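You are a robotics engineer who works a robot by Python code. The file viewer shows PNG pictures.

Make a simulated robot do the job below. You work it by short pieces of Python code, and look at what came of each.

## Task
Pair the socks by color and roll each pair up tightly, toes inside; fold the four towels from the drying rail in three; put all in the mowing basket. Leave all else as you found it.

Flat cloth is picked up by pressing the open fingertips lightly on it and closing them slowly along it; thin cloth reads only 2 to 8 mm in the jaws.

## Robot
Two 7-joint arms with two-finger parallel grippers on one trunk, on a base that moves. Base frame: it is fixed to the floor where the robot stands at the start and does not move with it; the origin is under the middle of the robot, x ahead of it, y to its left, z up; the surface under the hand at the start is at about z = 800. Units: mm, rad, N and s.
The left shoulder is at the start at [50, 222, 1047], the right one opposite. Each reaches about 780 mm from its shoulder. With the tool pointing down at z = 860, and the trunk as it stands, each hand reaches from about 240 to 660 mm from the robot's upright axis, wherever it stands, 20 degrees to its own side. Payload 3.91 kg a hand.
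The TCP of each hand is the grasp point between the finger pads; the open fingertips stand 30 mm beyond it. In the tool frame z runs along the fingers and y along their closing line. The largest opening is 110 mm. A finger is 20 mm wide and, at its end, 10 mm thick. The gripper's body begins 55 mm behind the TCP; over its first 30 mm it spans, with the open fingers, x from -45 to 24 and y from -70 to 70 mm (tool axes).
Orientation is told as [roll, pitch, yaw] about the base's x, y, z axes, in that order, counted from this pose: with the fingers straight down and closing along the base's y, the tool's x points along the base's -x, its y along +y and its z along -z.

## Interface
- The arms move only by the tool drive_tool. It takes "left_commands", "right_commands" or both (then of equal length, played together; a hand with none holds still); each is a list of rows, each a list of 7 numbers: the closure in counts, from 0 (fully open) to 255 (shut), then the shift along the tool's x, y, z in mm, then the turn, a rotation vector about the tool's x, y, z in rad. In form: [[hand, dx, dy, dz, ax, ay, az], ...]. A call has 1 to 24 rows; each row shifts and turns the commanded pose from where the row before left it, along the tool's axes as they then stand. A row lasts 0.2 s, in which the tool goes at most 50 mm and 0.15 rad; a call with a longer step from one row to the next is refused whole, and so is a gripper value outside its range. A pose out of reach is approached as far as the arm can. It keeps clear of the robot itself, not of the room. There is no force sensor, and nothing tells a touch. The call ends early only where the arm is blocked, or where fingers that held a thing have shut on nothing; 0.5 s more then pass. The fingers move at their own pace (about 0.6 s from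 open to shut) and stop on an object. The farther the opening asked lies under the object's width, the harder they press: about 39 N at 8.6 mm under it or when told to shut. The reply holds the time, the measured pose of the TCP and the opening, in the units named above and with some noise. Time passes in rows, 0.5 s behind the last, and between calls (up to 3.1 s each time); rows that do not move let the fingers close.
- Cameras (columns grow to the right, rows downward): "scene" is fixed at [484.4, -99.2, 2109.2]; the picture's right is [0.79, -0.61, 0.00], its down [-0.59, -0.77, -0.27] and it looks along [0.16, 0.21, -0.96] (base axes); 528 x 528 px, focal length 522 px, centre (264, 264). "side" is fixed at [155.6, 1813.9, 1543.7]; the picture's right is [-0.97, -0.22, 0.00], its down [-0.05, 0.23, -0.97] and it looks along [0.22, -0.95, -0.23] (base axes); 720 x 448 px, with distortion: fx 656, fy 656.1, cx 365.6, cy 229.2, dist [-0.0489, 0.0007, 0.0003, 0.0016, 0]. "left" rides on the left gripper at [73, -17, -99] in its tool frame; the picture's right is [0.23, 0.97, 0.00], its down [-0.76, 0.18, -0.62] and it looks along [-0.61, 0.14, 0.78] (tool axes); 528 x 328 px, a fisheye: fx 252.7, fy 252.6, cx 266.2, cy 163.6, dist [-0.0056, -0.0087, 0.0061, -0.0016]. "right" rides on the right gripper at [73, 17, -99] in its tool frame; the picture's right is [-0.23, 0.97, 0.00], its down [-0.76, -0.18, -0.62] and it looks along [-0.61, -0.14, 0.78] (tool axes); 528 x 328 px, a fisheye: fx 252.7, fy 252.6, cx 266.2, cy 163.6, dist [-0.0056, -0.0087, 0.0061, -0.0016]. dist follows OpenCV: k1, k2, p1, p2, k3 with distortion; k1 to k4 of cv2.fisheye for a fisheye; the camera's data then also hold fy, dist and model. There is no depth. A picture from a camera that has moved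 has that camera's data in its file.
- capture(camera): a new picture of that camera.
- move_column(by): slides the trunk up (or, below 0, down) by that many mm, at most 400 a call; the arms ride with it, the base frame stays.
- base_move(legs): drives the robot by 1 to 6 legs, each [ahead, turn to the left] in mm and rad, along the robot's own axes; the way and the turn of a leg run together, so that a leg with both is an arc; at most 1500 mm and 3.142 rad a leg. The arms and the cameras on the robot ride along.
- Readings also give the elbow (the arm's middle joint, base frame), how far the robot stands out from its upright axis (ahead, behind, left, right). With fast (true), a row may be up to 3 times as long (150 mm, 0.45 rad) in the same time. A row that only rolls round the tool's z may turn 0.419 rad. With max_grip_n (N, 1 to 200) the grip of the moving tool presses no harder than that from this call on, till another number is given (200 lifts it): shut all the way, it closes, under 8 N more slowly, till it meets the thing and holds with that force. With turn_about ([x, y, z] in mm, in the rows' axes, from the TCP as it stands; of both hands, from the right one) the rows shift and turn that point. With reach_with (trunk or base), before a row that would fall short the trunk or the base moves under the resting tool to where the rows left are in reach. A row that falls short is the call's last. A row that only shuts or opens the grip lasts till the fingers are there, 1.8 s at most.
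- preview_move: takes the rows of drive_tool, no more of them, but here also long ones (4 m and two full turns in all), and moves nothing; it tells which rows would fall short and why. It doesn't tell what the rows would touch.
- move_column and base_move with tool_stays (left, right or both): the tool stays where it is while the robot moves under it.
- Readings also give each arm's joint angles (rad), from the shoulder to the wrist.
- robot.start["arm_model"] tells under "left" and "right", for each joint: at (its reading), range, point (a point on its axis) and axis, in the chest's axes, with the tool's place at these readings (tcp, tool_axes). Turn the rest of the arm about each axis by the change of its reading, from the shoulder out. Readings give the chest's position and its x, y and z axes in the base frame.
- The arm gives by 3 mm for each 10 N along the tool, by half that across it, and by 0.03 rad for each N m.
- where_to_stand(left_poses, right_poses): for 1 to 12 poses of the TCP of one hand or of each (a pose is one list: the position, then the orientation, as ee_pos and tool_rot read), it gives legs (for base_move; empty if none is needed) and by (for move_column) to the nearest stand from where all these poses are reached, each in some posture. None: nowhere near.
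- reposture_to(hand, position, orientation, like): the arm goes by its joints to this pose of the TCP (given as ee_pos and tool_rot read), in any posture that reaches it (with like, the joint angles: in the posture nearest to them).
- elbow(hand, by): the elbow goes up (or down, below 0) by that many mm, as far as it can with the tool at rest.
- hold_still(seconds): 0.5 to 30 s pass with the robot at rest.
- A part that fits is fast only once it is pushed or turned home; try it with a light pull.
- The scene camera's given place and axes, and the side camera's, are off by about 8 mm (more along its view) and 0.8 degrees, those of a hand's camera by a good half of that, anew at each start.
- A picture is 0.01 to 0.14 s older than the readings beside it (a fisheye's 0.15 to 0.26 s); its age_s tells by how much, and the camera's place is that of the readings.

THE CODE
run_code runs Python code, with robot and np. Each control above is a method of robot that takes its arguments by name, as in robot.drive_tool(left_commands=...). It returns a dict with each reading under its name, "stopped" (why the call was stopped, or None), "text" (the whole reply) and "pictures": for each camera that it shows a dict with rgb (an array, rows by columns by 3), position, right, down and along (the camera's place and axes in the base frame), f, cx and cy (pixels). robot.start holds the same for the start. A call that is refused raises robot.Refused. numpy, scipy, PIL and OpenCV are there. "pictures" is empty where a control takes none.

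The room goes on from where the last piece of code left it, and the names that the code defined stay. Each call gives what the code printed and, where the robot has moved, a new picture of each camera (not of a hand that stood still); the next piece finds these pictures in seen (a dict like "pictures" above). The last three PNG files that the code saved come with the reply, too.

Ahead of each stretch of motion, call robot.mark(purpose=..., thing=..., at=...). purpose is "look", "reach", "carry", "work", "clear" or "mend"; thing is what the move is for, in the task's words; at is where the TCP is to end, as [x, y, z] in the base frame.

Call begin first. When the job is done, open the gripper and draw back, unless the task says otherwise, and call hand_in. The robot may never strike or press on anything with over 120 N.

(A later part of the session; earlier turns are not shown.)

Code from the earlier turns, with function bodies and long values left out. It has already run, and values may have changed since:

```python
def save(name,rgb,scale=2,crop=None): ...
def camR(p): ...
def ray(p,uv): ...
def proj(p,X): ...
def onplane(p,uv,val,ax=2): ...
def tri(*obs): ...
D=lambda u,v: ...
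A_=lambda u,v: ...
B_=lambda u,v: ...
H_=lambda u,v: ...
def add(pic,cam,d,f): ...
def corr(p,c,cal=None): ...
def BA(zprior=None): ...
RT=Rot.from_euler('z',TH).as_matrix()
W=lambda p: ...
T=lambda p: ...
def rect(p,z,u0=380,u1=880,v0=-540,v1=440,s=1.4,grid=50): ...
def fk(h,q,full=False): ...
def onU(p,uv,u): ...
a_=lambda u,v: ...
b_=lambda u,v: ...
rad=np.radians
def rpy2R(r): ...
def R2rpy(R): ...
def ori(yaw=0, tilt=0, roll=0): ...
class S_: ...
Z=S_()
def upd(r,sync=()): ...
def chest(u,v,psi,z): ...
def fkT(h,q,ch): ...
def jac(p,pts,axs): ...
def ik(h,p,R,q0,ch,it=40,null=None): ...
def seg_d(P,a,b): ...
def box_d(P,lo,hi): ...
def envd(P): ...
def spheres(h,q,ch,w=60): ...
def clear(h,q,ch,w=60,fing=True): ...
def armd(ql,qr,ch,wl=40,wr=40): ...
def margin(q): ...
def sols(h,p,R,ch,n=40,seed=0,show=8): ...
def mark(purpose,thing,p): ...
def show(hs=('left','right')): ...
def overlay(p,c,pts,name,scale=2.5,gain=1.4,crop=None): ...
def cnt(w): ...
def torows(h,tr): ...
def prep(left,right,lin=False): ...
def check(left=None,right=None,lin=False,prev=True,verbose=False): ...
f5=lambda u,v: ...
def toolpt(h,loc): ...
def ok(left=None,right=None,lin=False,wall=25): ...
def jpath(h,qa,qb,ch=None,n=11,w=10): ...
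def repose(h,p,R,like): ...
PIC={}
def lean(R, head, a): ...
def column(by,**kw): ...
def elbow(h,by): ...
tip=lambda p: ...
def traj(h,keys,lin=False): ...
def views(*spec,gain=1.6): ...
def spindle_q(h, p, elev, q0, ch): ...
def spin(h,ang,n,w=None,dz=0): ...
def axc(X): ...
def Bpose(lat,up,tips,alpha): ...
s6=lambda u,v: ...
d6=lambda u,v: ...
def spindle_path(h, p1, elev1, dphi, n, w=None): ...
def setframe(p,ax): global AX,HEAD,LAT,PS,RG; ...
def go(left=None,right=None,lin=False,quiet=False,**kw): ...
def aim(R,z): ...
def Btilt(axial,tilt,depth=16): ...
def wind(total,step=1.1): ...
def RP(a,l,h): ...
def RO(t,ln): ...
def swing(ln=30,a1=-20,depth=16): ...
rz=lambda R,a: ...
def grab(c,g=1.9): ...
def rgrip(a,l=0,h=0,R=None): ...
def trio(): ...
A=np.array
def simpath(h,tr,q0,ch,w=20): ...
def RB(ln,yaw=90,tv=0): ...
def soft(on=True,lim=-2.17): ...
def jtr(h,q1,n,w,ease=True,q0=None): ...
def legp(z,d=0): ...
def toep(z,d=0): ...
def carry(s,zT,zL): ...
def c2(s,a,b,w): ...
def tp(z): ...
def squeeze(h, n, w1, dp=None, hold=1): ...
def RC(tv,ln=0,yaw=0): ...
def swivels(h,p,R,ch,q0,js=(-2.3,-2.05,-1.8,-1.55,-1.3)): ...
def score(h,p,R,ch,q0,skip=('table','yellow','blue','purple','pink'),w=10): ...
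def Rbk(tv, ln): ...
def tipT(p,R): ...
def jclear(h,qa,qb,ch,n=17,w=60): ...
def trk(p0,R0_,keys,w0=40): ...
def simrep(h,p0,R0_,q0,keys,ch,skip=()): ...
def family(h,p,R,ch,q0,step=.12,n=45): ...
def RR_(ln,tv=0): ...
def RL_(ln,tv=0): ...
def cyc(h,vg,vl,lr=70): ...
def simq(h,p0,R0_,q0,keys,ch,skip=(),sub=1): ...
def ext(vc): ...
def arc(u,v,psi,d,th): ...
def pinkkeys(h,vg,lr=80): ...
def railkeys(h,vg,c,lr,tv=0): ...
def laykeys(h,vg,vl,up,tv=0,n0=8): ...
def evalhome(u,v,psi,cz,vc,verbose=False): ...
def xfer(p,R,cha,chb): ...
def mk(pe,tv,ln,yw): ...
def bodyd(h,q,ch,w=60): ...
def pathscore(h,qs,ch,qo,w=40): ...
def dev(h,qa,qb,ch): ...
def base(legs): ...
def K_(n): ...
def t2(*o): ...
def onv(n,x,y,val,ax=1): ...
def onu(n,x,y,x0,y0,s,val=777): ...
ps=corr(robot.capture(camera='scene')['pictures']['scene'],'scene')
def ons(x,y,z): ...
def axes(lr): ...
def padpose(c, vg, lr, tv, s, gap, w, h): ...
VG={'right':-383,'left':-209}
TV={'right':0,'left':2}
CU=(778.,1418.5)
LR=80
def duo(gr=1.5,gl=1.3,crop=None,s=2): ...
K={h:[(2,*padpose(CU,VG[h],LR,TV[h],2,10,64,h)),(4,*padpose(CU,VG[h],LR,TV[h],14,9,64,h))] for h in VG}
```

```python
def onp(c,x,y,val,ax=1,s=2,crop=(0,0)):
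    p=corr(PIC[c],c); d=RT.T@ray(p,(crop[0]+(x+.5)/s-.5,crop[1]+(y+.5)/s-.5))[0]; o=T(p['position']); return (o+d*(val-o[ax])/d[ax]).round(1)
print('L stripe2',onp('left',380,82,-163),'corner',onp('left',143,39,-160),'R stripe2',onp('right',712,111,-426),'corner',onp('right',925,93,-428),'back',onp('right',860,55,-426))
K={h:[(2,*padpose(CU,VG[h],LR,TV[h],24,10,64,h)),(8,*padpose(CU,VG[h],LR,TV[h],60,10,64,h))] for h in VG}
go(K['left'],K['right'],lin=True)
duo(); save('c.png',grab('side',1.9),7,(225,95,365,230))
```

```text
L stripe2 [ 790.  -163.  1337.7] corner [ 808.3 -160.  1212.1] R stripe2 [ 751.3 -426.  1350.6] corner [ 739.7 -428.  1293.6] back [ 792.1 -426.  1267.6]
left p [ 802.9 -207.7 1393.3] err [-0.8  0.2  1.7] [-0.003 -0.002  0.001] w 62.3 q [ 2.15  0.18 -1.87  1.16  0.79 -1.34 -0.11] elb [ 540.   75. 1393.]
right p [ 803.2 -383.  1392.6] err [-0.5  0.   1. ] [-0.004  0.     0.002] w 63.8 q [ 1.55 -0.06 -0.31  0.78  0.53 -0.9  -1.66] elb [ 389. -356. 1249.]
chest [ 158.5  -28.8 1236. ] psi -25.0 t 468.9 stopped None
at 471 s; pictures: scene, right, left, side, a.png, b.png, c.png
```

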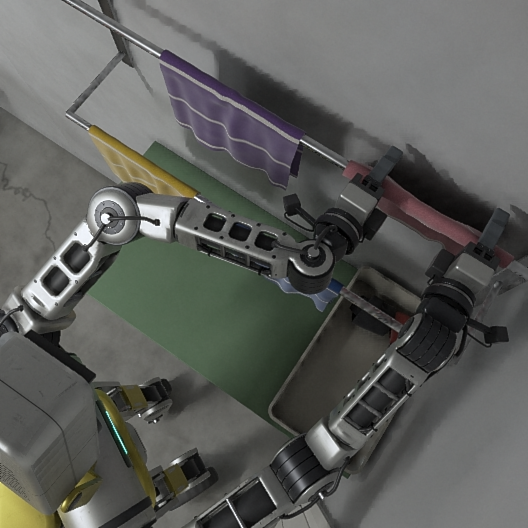

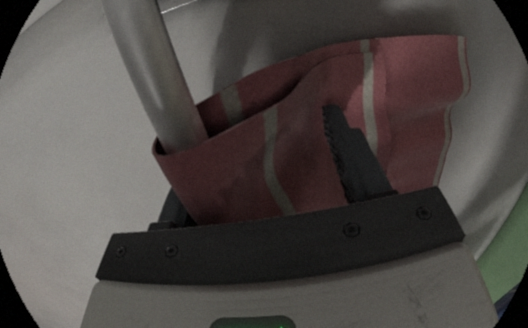

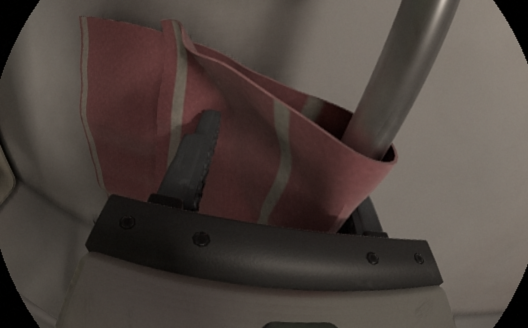

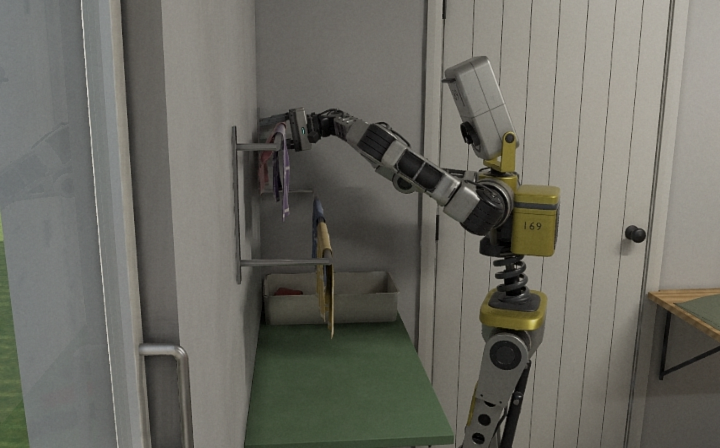

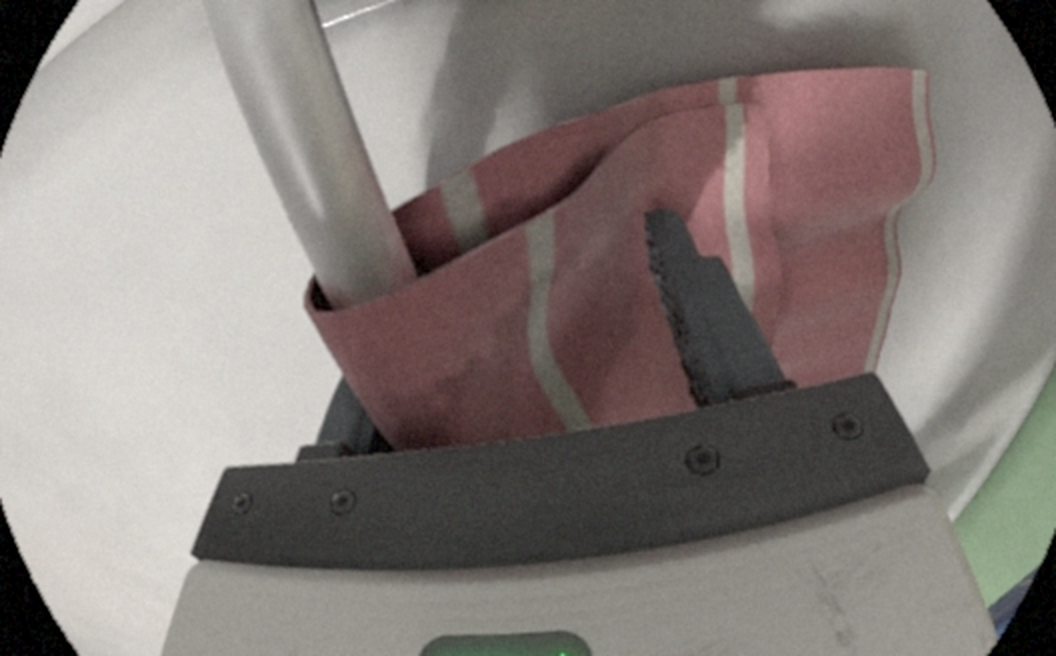

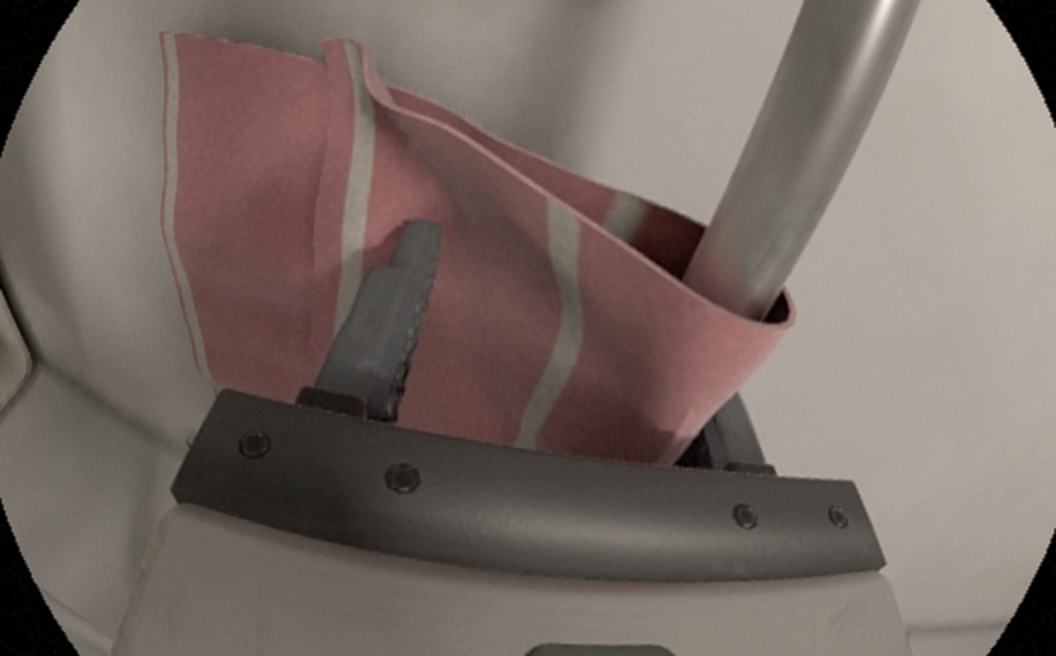

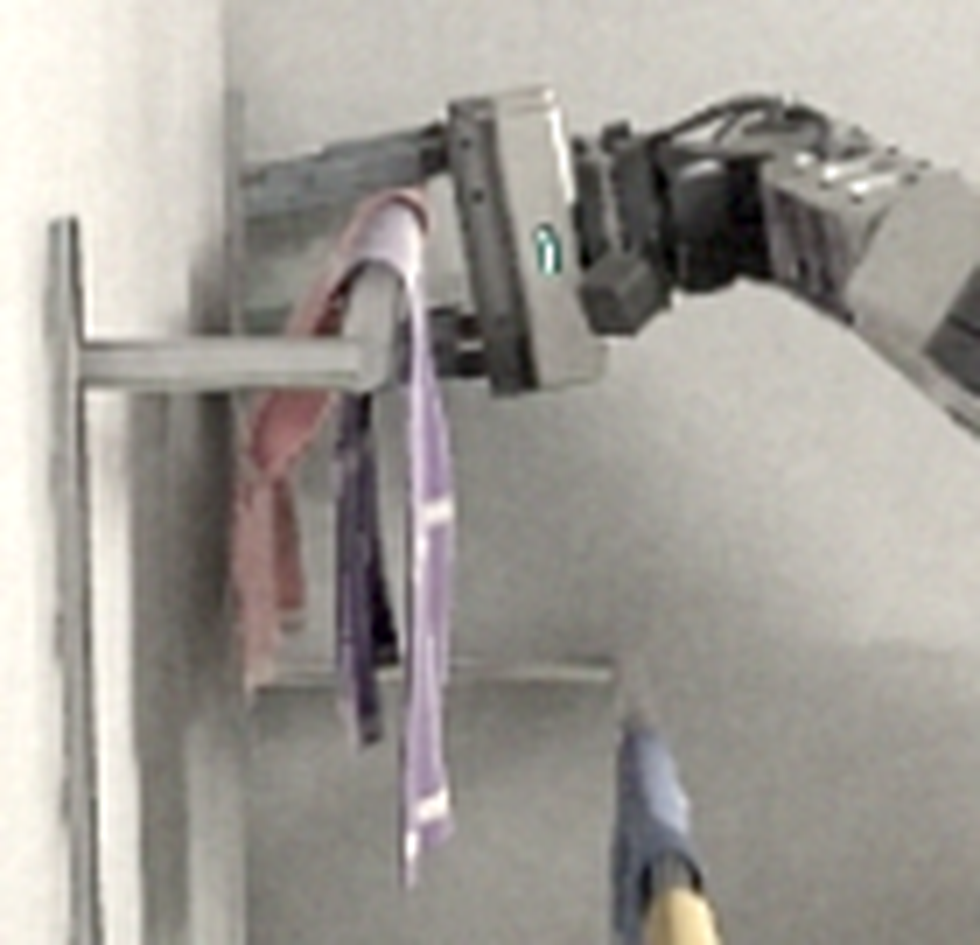

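```python
for v in(-163,-167):
    print('L s2',onp('left',563,202,v),'s3',onp('left',630,197,v),'front',onp('left',725,308,v),'top',onp('left',794,318,v),'s1',onp('left',350,42,v))
for v in(-424,-428):
    print('R s2',onp('right',540,217,v),'s3',onp('right',456,180,v),'front',onp('right',365,303,v),'top',onp('right',308,300,v),'s1',onp('right',735,103,v))
```

```text
L s2 [ 784.1 -163.  1388.8] s3 [ 796.2 -163.  1401.1] front [ 766.3 -163.  1417.2] top [ 770.9 -163.  1431.5] s1 [ 879.7 -163.  1293.7]
L s2 [ 792.9 -167.  1388.8] s3 [ 806.3 -167.  1402.4] front [ 773.2 -167.  1420.2] top [ 778.3 -167.  1436. ] s1 [ 898.9 -167.  1283.4]
R s2 [ 771.4 -424.  1386.2] s3 [ 799.9 -424.  1398.9] front [ 761.1 -424.  1414.1] top [ 767.9 -424.  1425.3] s1 [ 807.8 -424.  1330.4]
R s2 [ 763.1 -428.  1386.8] s3 [ 788.2 -428.  1398.1] front [ 754.  -428.  1411.5] top [ 760.  -428.  1421.4] s1 [ 795.2 -428.  1337.6]
at 471 s; pictures: none, as the robot has not moved
```

```python
def regrip(h,n0,C,lr):
    P=lambda s,g,w: padpose(C,VG[h],lr,TV[h],s,g,w,h)
    return [(n0+1,*P(67,16,64)),(n0+4,*P(8,17,62)),(n0+6,*P(-8,17,36)),(n0+8,*P(8,15.5,31))]
KL=[(2,*padpose(CU,VG['left'],LR,TV['left'],69,10,64,'left'))]
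KR=[(2,*padpose(CU,VG['right'],LR,0,69,10,64,'right'))]+regrip('right',2,CU,LR)
go(KL,KR,lin=True)
duo(); save('c.png',grab('side',1.9),7,(225,95,365,230))
```

```text
left p [ 812.3 -207.2 1391.4] err [-0.3  0.8  1.3] [-0.003  0.002  0.001] w 62.3 q [ 2.15  0.17 -1.9   1.13  0.81 -1.3  -0.11] elb [ 538.   73. 1394.]
right p [ 755.6 -382.7 1422.6] err [-0.7  0.3  0.3] [0.002 0.    0.   ] w 30.0 q [ 1.5  -0.   -0.28  1.06  0.5  -1.11 -1.58] elb [ 384. -372. 1234.]
chest [ 158.6  -28.8 1235.7] psi -25.0 t 473.2 stopped None
at 475 s; pictures: scene, right, left, side, a.png, b.png, c.png
```

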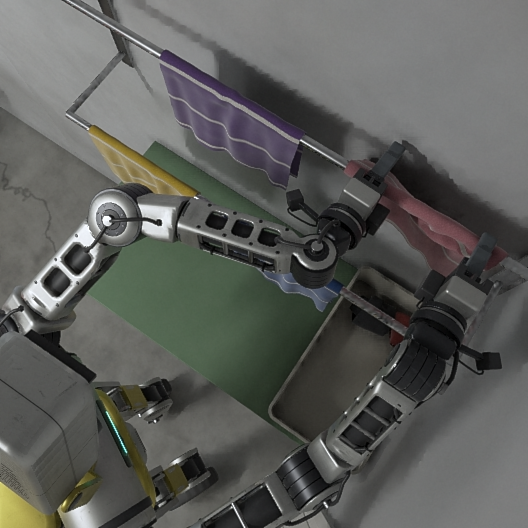

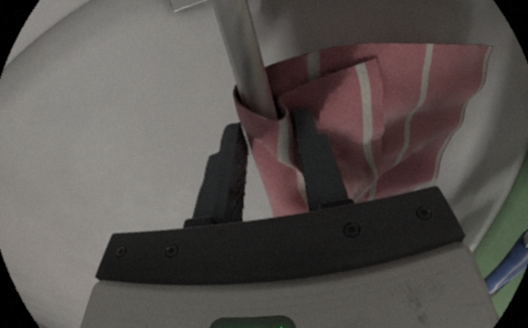

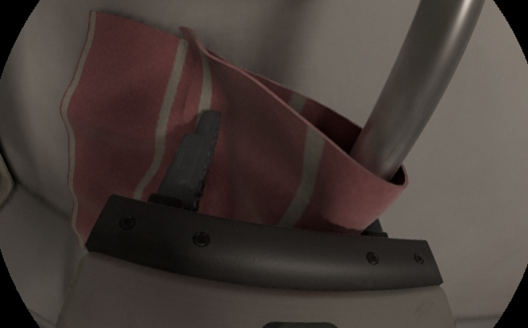

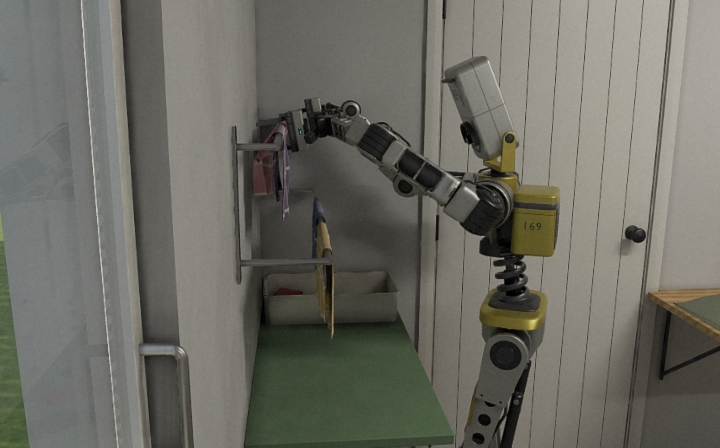

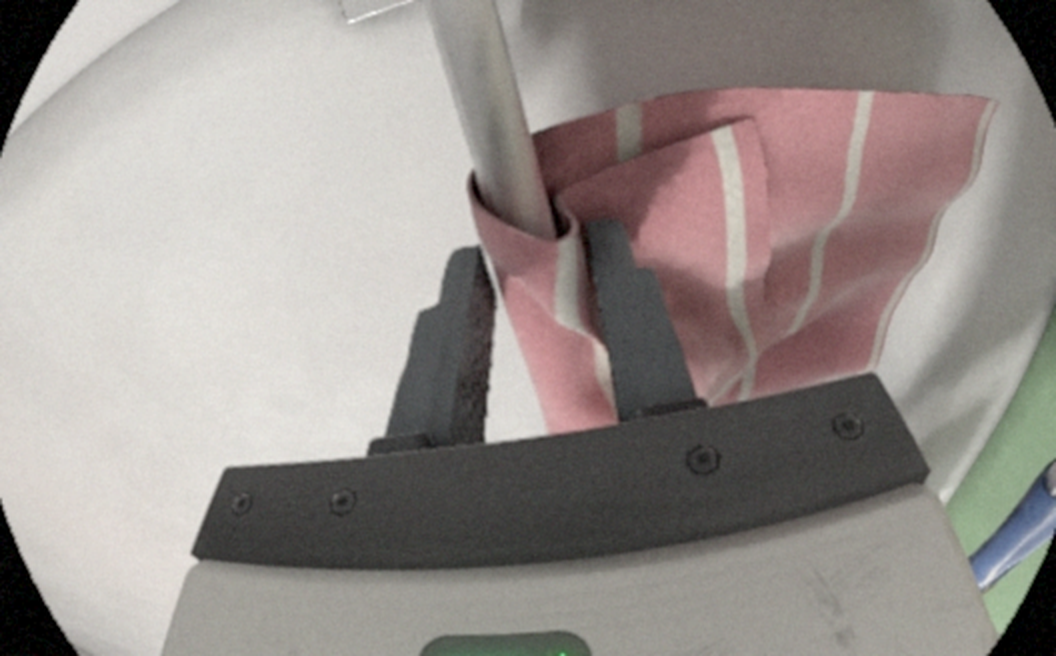

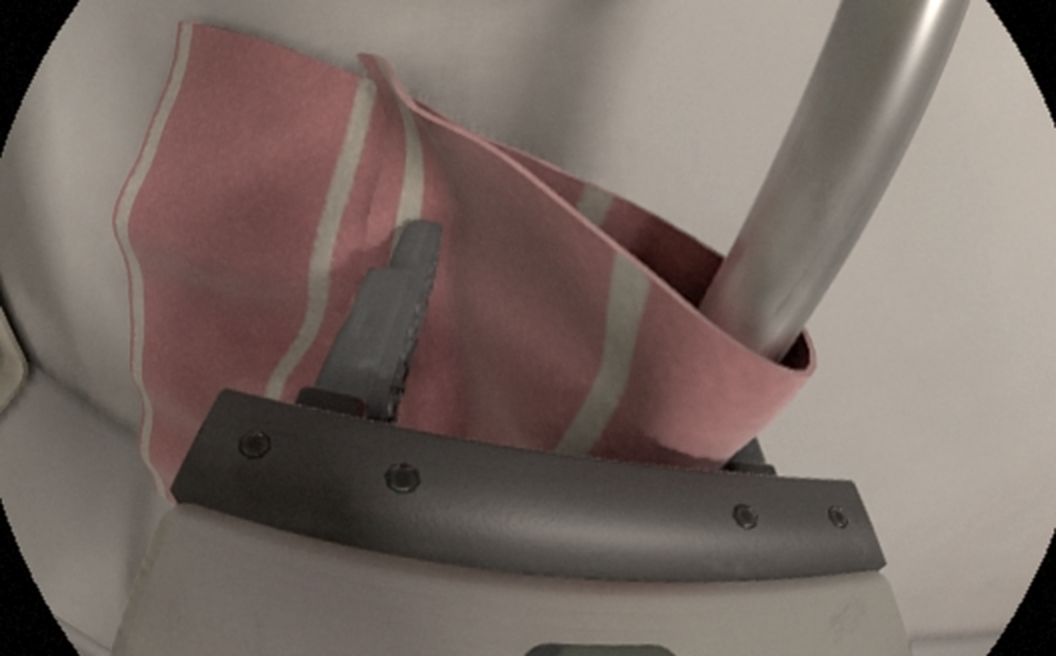

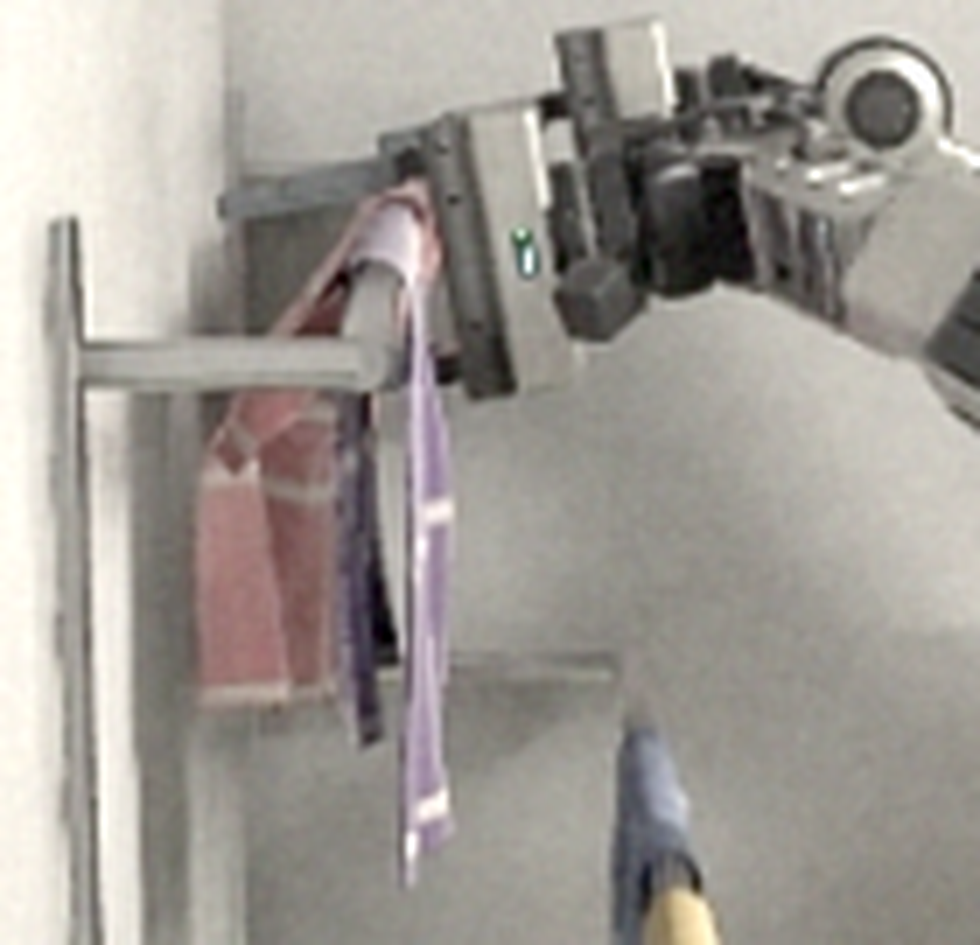

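```python
for v in(-421,-426):
    print(v,[onp('right',x,y,v) for x,y in((472,175),(490,215),(555,240),(578,220),(555,197),(750,118),(628,104),(865,92),(998,102))])
save('a.png',grab('right',1.8),6,(190,50,400,230)); save('b.png',grab('scene',1.6),6,(330,140,528,310))
```

```text
-421 [array([ 761.1, -421. , 1425.7]), array([ 736.5, -421. , 1423.8]), array([ 720.4, -421. , 1414.9]), array([ 724.9, -421. , 1410.1]), array([ 736.2, -421. , 1411.6]), array([ 755. , -421. , 1359.5]), array([ 786.8, -421. , 1379.5]), array([ 762.8, -421. , 1313.2]), array([ 744.4, -421. , 1265.3])]
-426 [array([ 746.4, -426. , 1425.1]), array([ 725.1, -426. , 1423.5]), array([ 711.2, -426. , 1415.8]), array([ 715.1, -426. , 1411.7]), array([ 724.9, -426. , 1412.9]), array([ 741.1, -426. , 1367.8]), array([ 768.6, -426. , 1385.2]), array([ 747.9, -426. , 1327.8]), array([ 731.9, -426. , 1286.3])]
at 475 s; pictures: a.png, b.png
```

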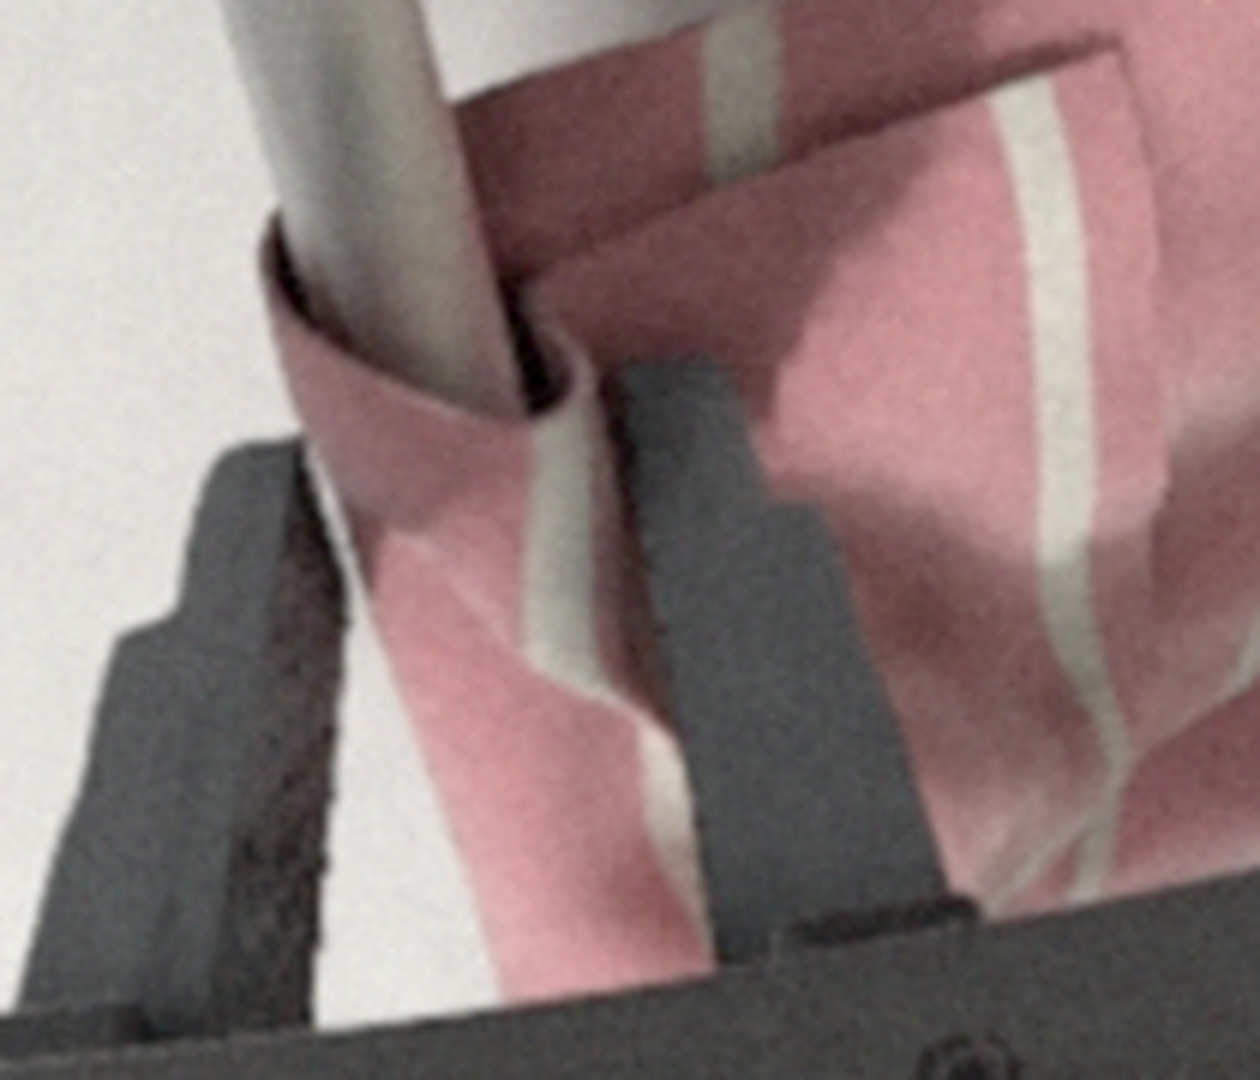

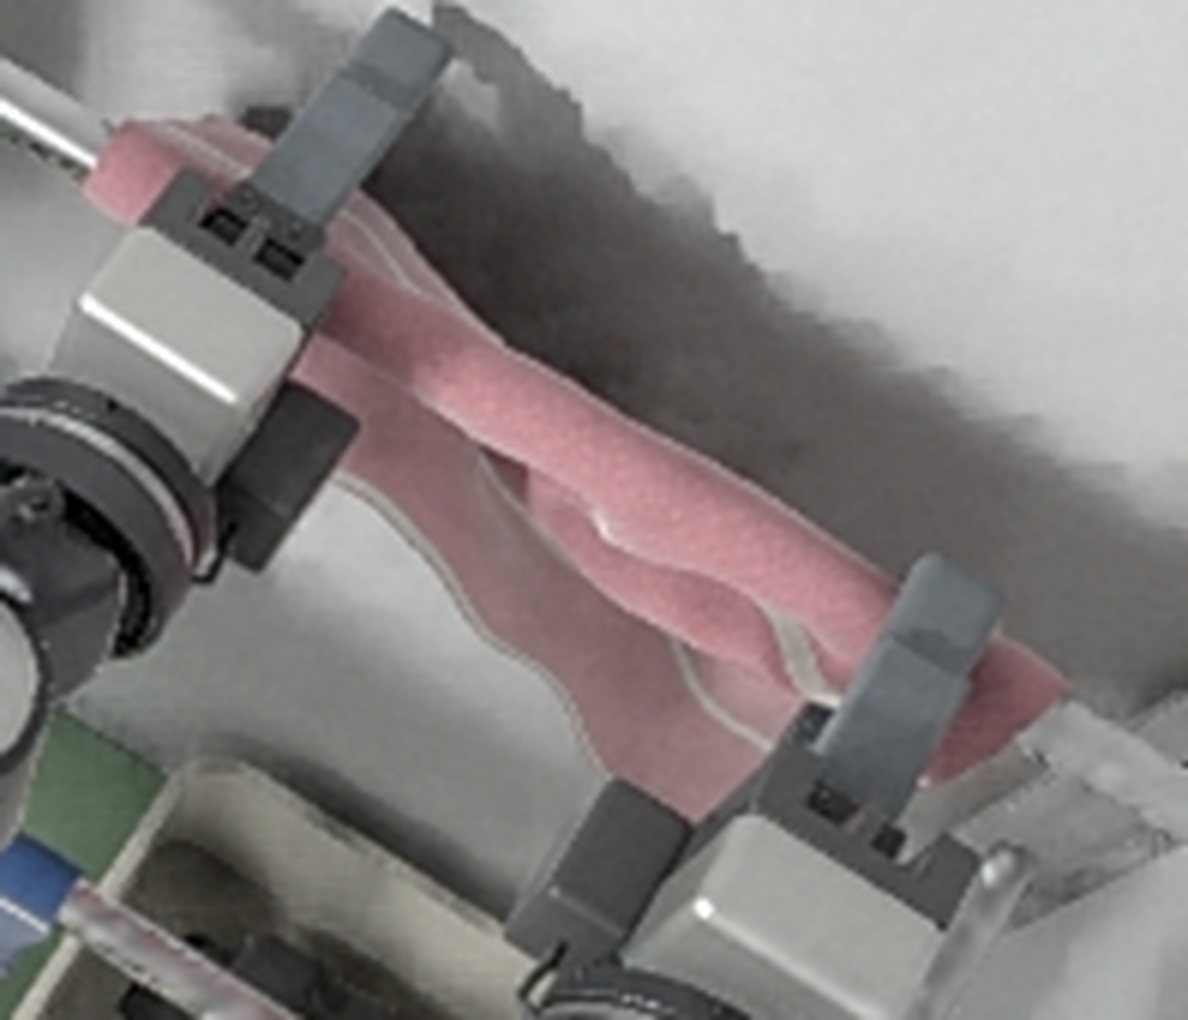

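```python
P=lambda s,g,w,h='right': padpose(CU,VG[h],LR,TV[h],s,g,w,h)
mark('mend','pink towel',P(-30,16,31)[0])
go(right=[(2,*P(4,17,62)),(5,*P(-32,17,62))],lin=True)
save('a.png',grab('right',1.6),2); save('b.png',grab('scene',1.6),6,(330,140,528,310))
```

```text
right p [ 714.6 -383.3 1415.4] err [ 0.  -0.3 -0.1] [ 0.003  0.    -0.002] w 61.9 q [ 1.4   0.06 -0.27  1.32  0.5  -1.24 -1.52] elb [ 374. -387. 1204.]
chest [ 158.7  -28.9 1235.7] psi -25.0 t 476.0 stopped None
at 477 s; pictures: scene, right, side, a.png, b.png
```

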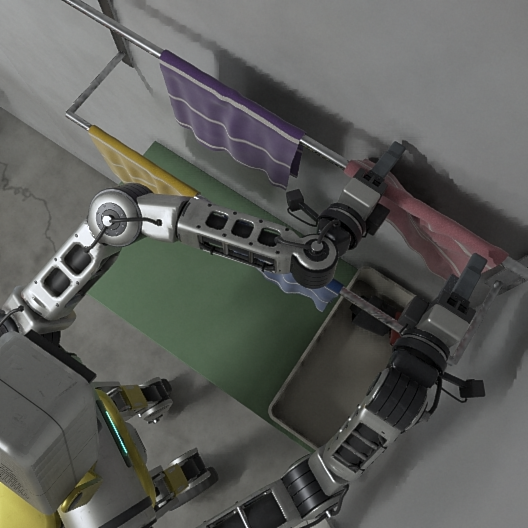

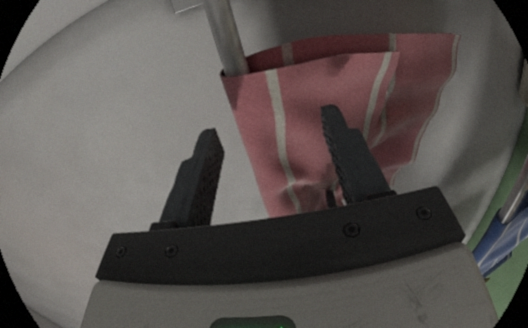

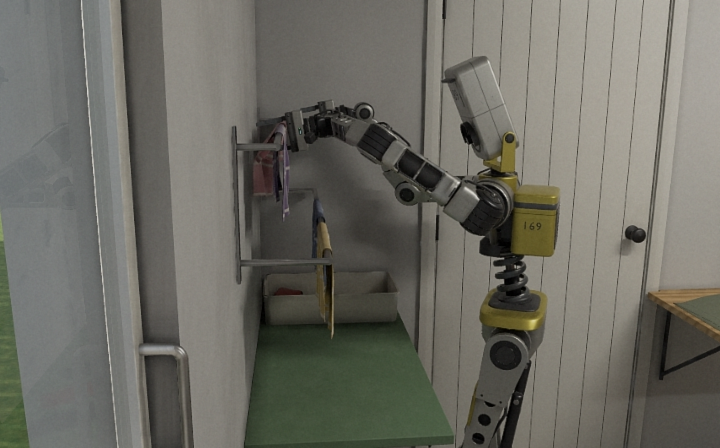

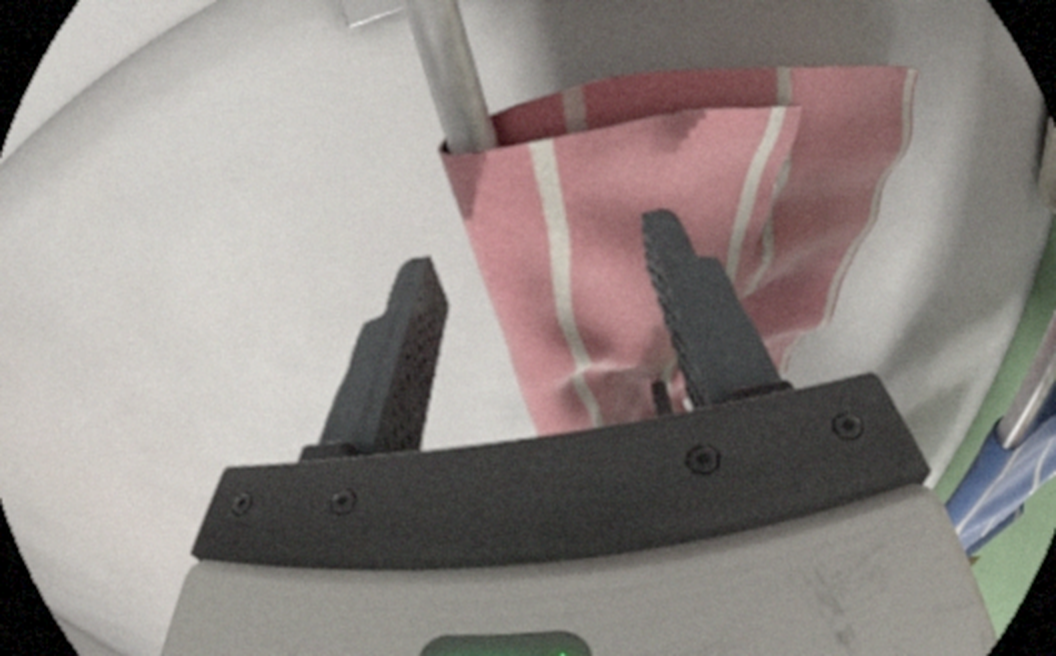

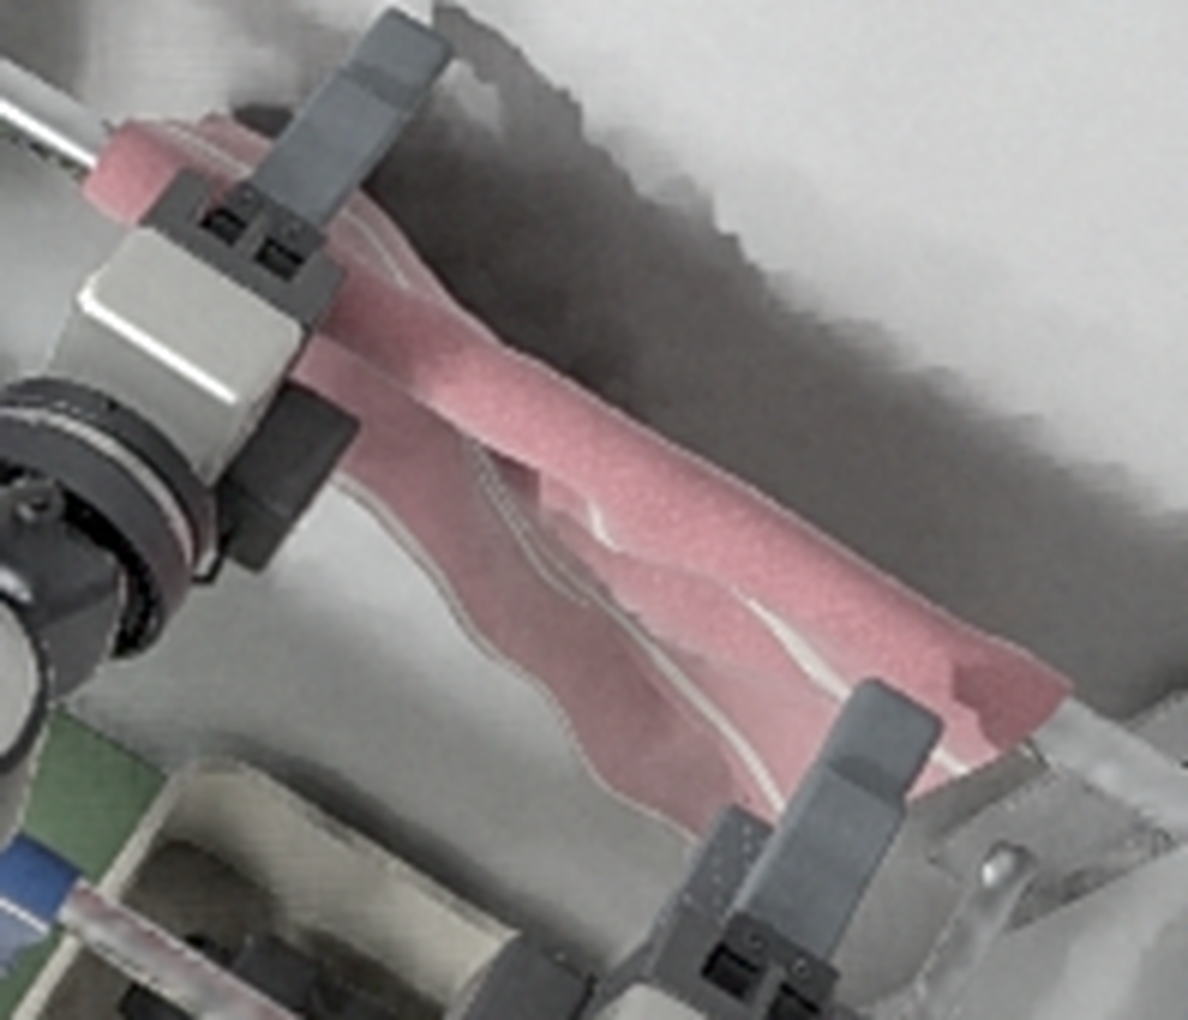

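```python
KR=[(2,*P(-26,15.5,31)),(5,*P(7,15.5,31)),(7,P(7.3,15.5,31)[0],None,0)]
PL=lambda s,g,w: P(s,g,w,'left')
KL=[(5,Z.cp['left']+A([0,0,.2]),None,None),(6,*PL(67,17,64)),(11,*PL(-30,17,64)),(13,*PL(-26,15.5,31)),(16,*PL(7,15.5,31))]
mark('reach','pink towel',P(7,15.5,31)[0])
go(KL,KR,lin=True,max_grip_n=10)
duo(); save('c.png',grab('scene',1.6),6,(330,140,528,310))
```

```text
left p [ 755.2 -207.6 1422.2] err [-0.1  0.4 -0.3] [-0.001 -0.002  0.   ] w 38.0 q [ 2.25  0.18 -1.83  1.27  0.85 -1.46 -0.1 ] elb [ 525.   82. 1417.]
right p [ 755.1 -382.7 1423.9] err [-0.6  0.3  1.5] [ 0.004 -0.004  0.004] w 18.2 q [ 1.5   0.   -0.29  1.06  0.51 -1.1  -1.57] elb [ 383. -373. 1235.]
chest [ 158.8  -28.9 1235.8] psi -25.0 t 481.6 stopped None
at 483 s; pictures: scene, right, left, side, a.png, b.png, c.png
```

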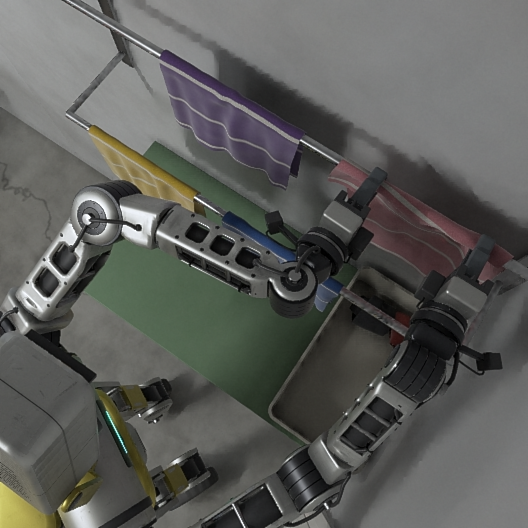

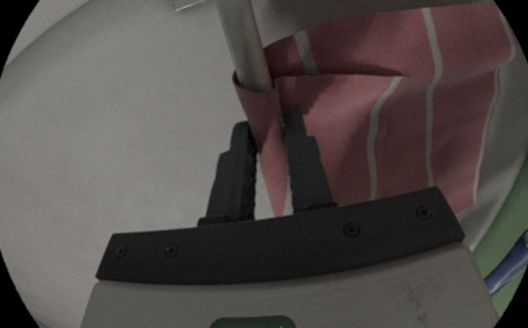

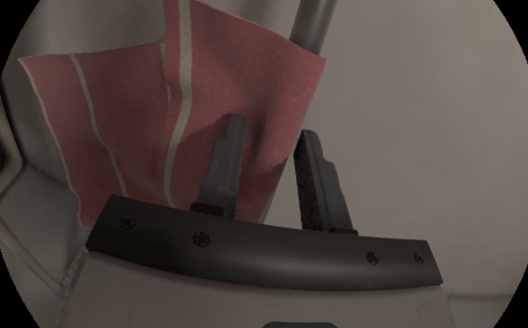

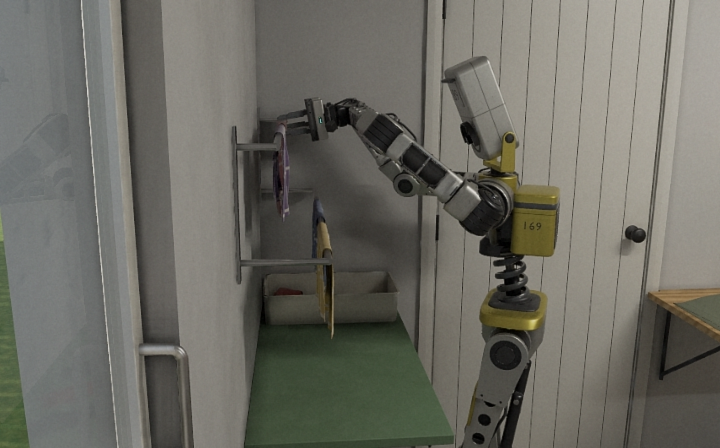

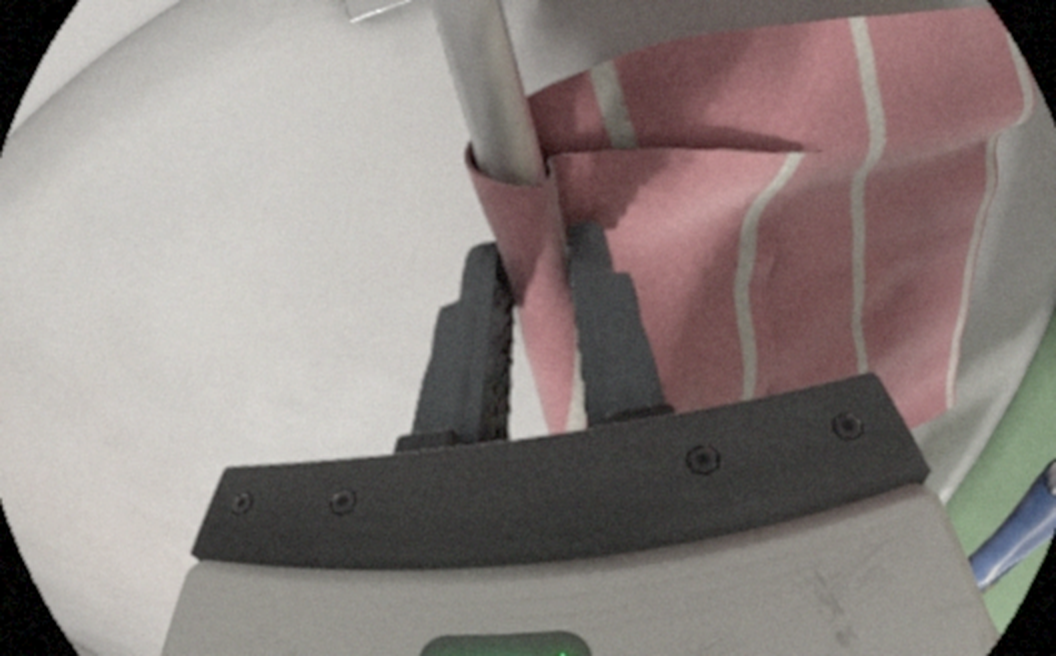

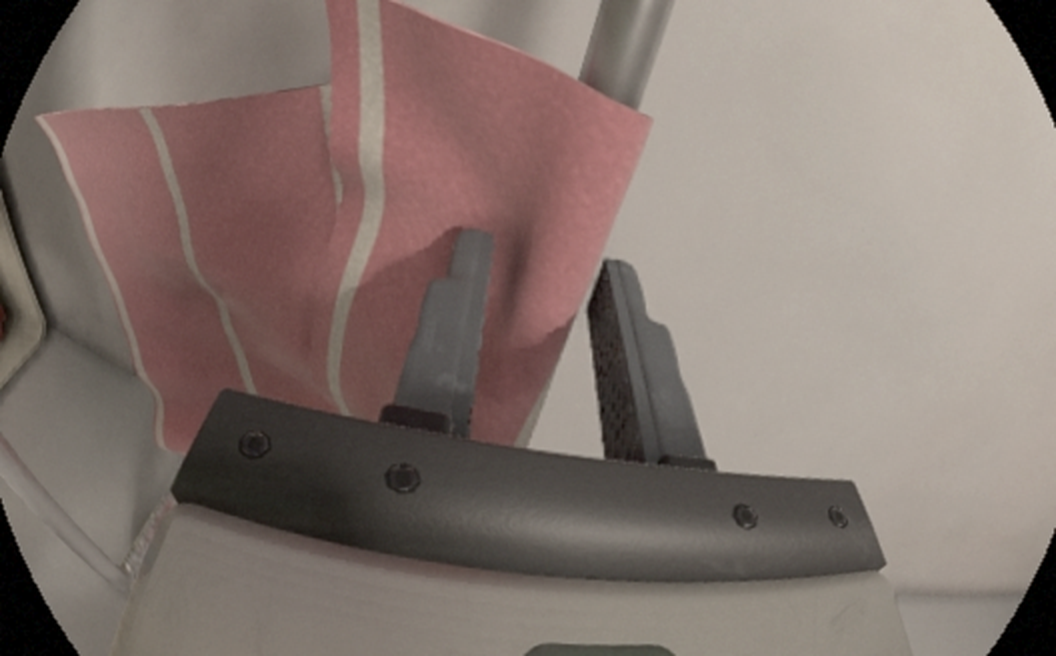

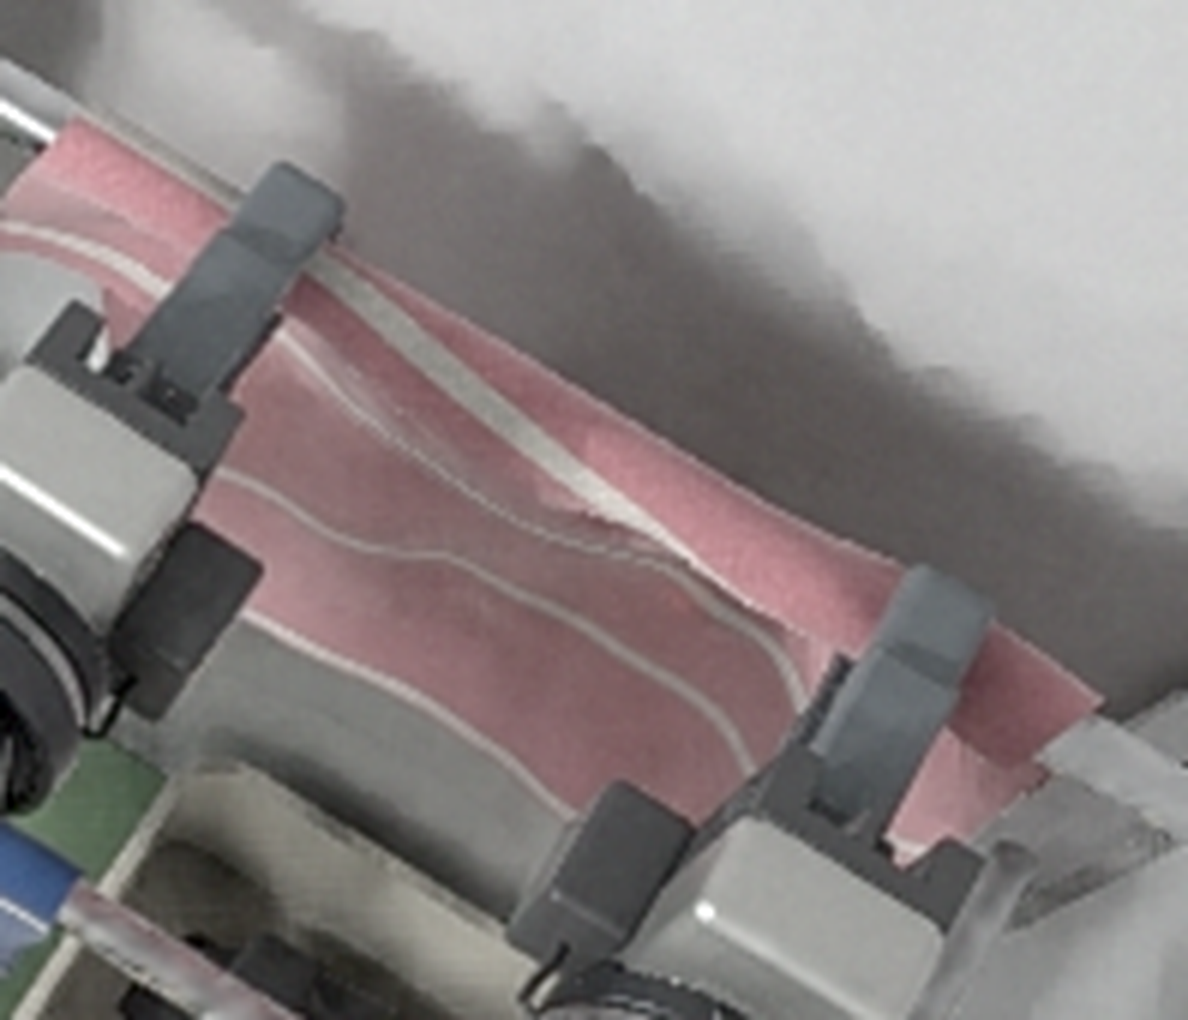

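```python
def PLl(s,g,w,lr=LR): return padpose(CU,VG['left'],lr,TV['left'],s,g,w,'left')
KL=[(2,*PLl(6,31.3,38)),(6,*PLl(28,22.3,29))]
mark('mend','pink towel',PLl(7,11,22)[0])
Z.gw['left']=38.
go(left=KL,lin=True,max_grip_n=200)
save('a.png',grab('left',1.4),2); save('b.png',grab('scene',1.6),6,(320,140,528,310))
```

```text
left p [ 777.2 -207.6 1425.6] err [-0.2  0.3 -0.9] [0.004 0.    0.   ] w 29.6 q [ 2.22  0.16 -1.83  1.18  0.84 -1.4  -0.16] elb [ 528.   77. 1411.]
chest [ 158.8  -29.  1235.8] psi -25.0 t 484.2 stopped None
at 485 s; pictures: scene, left, side, a.png, b.png
```

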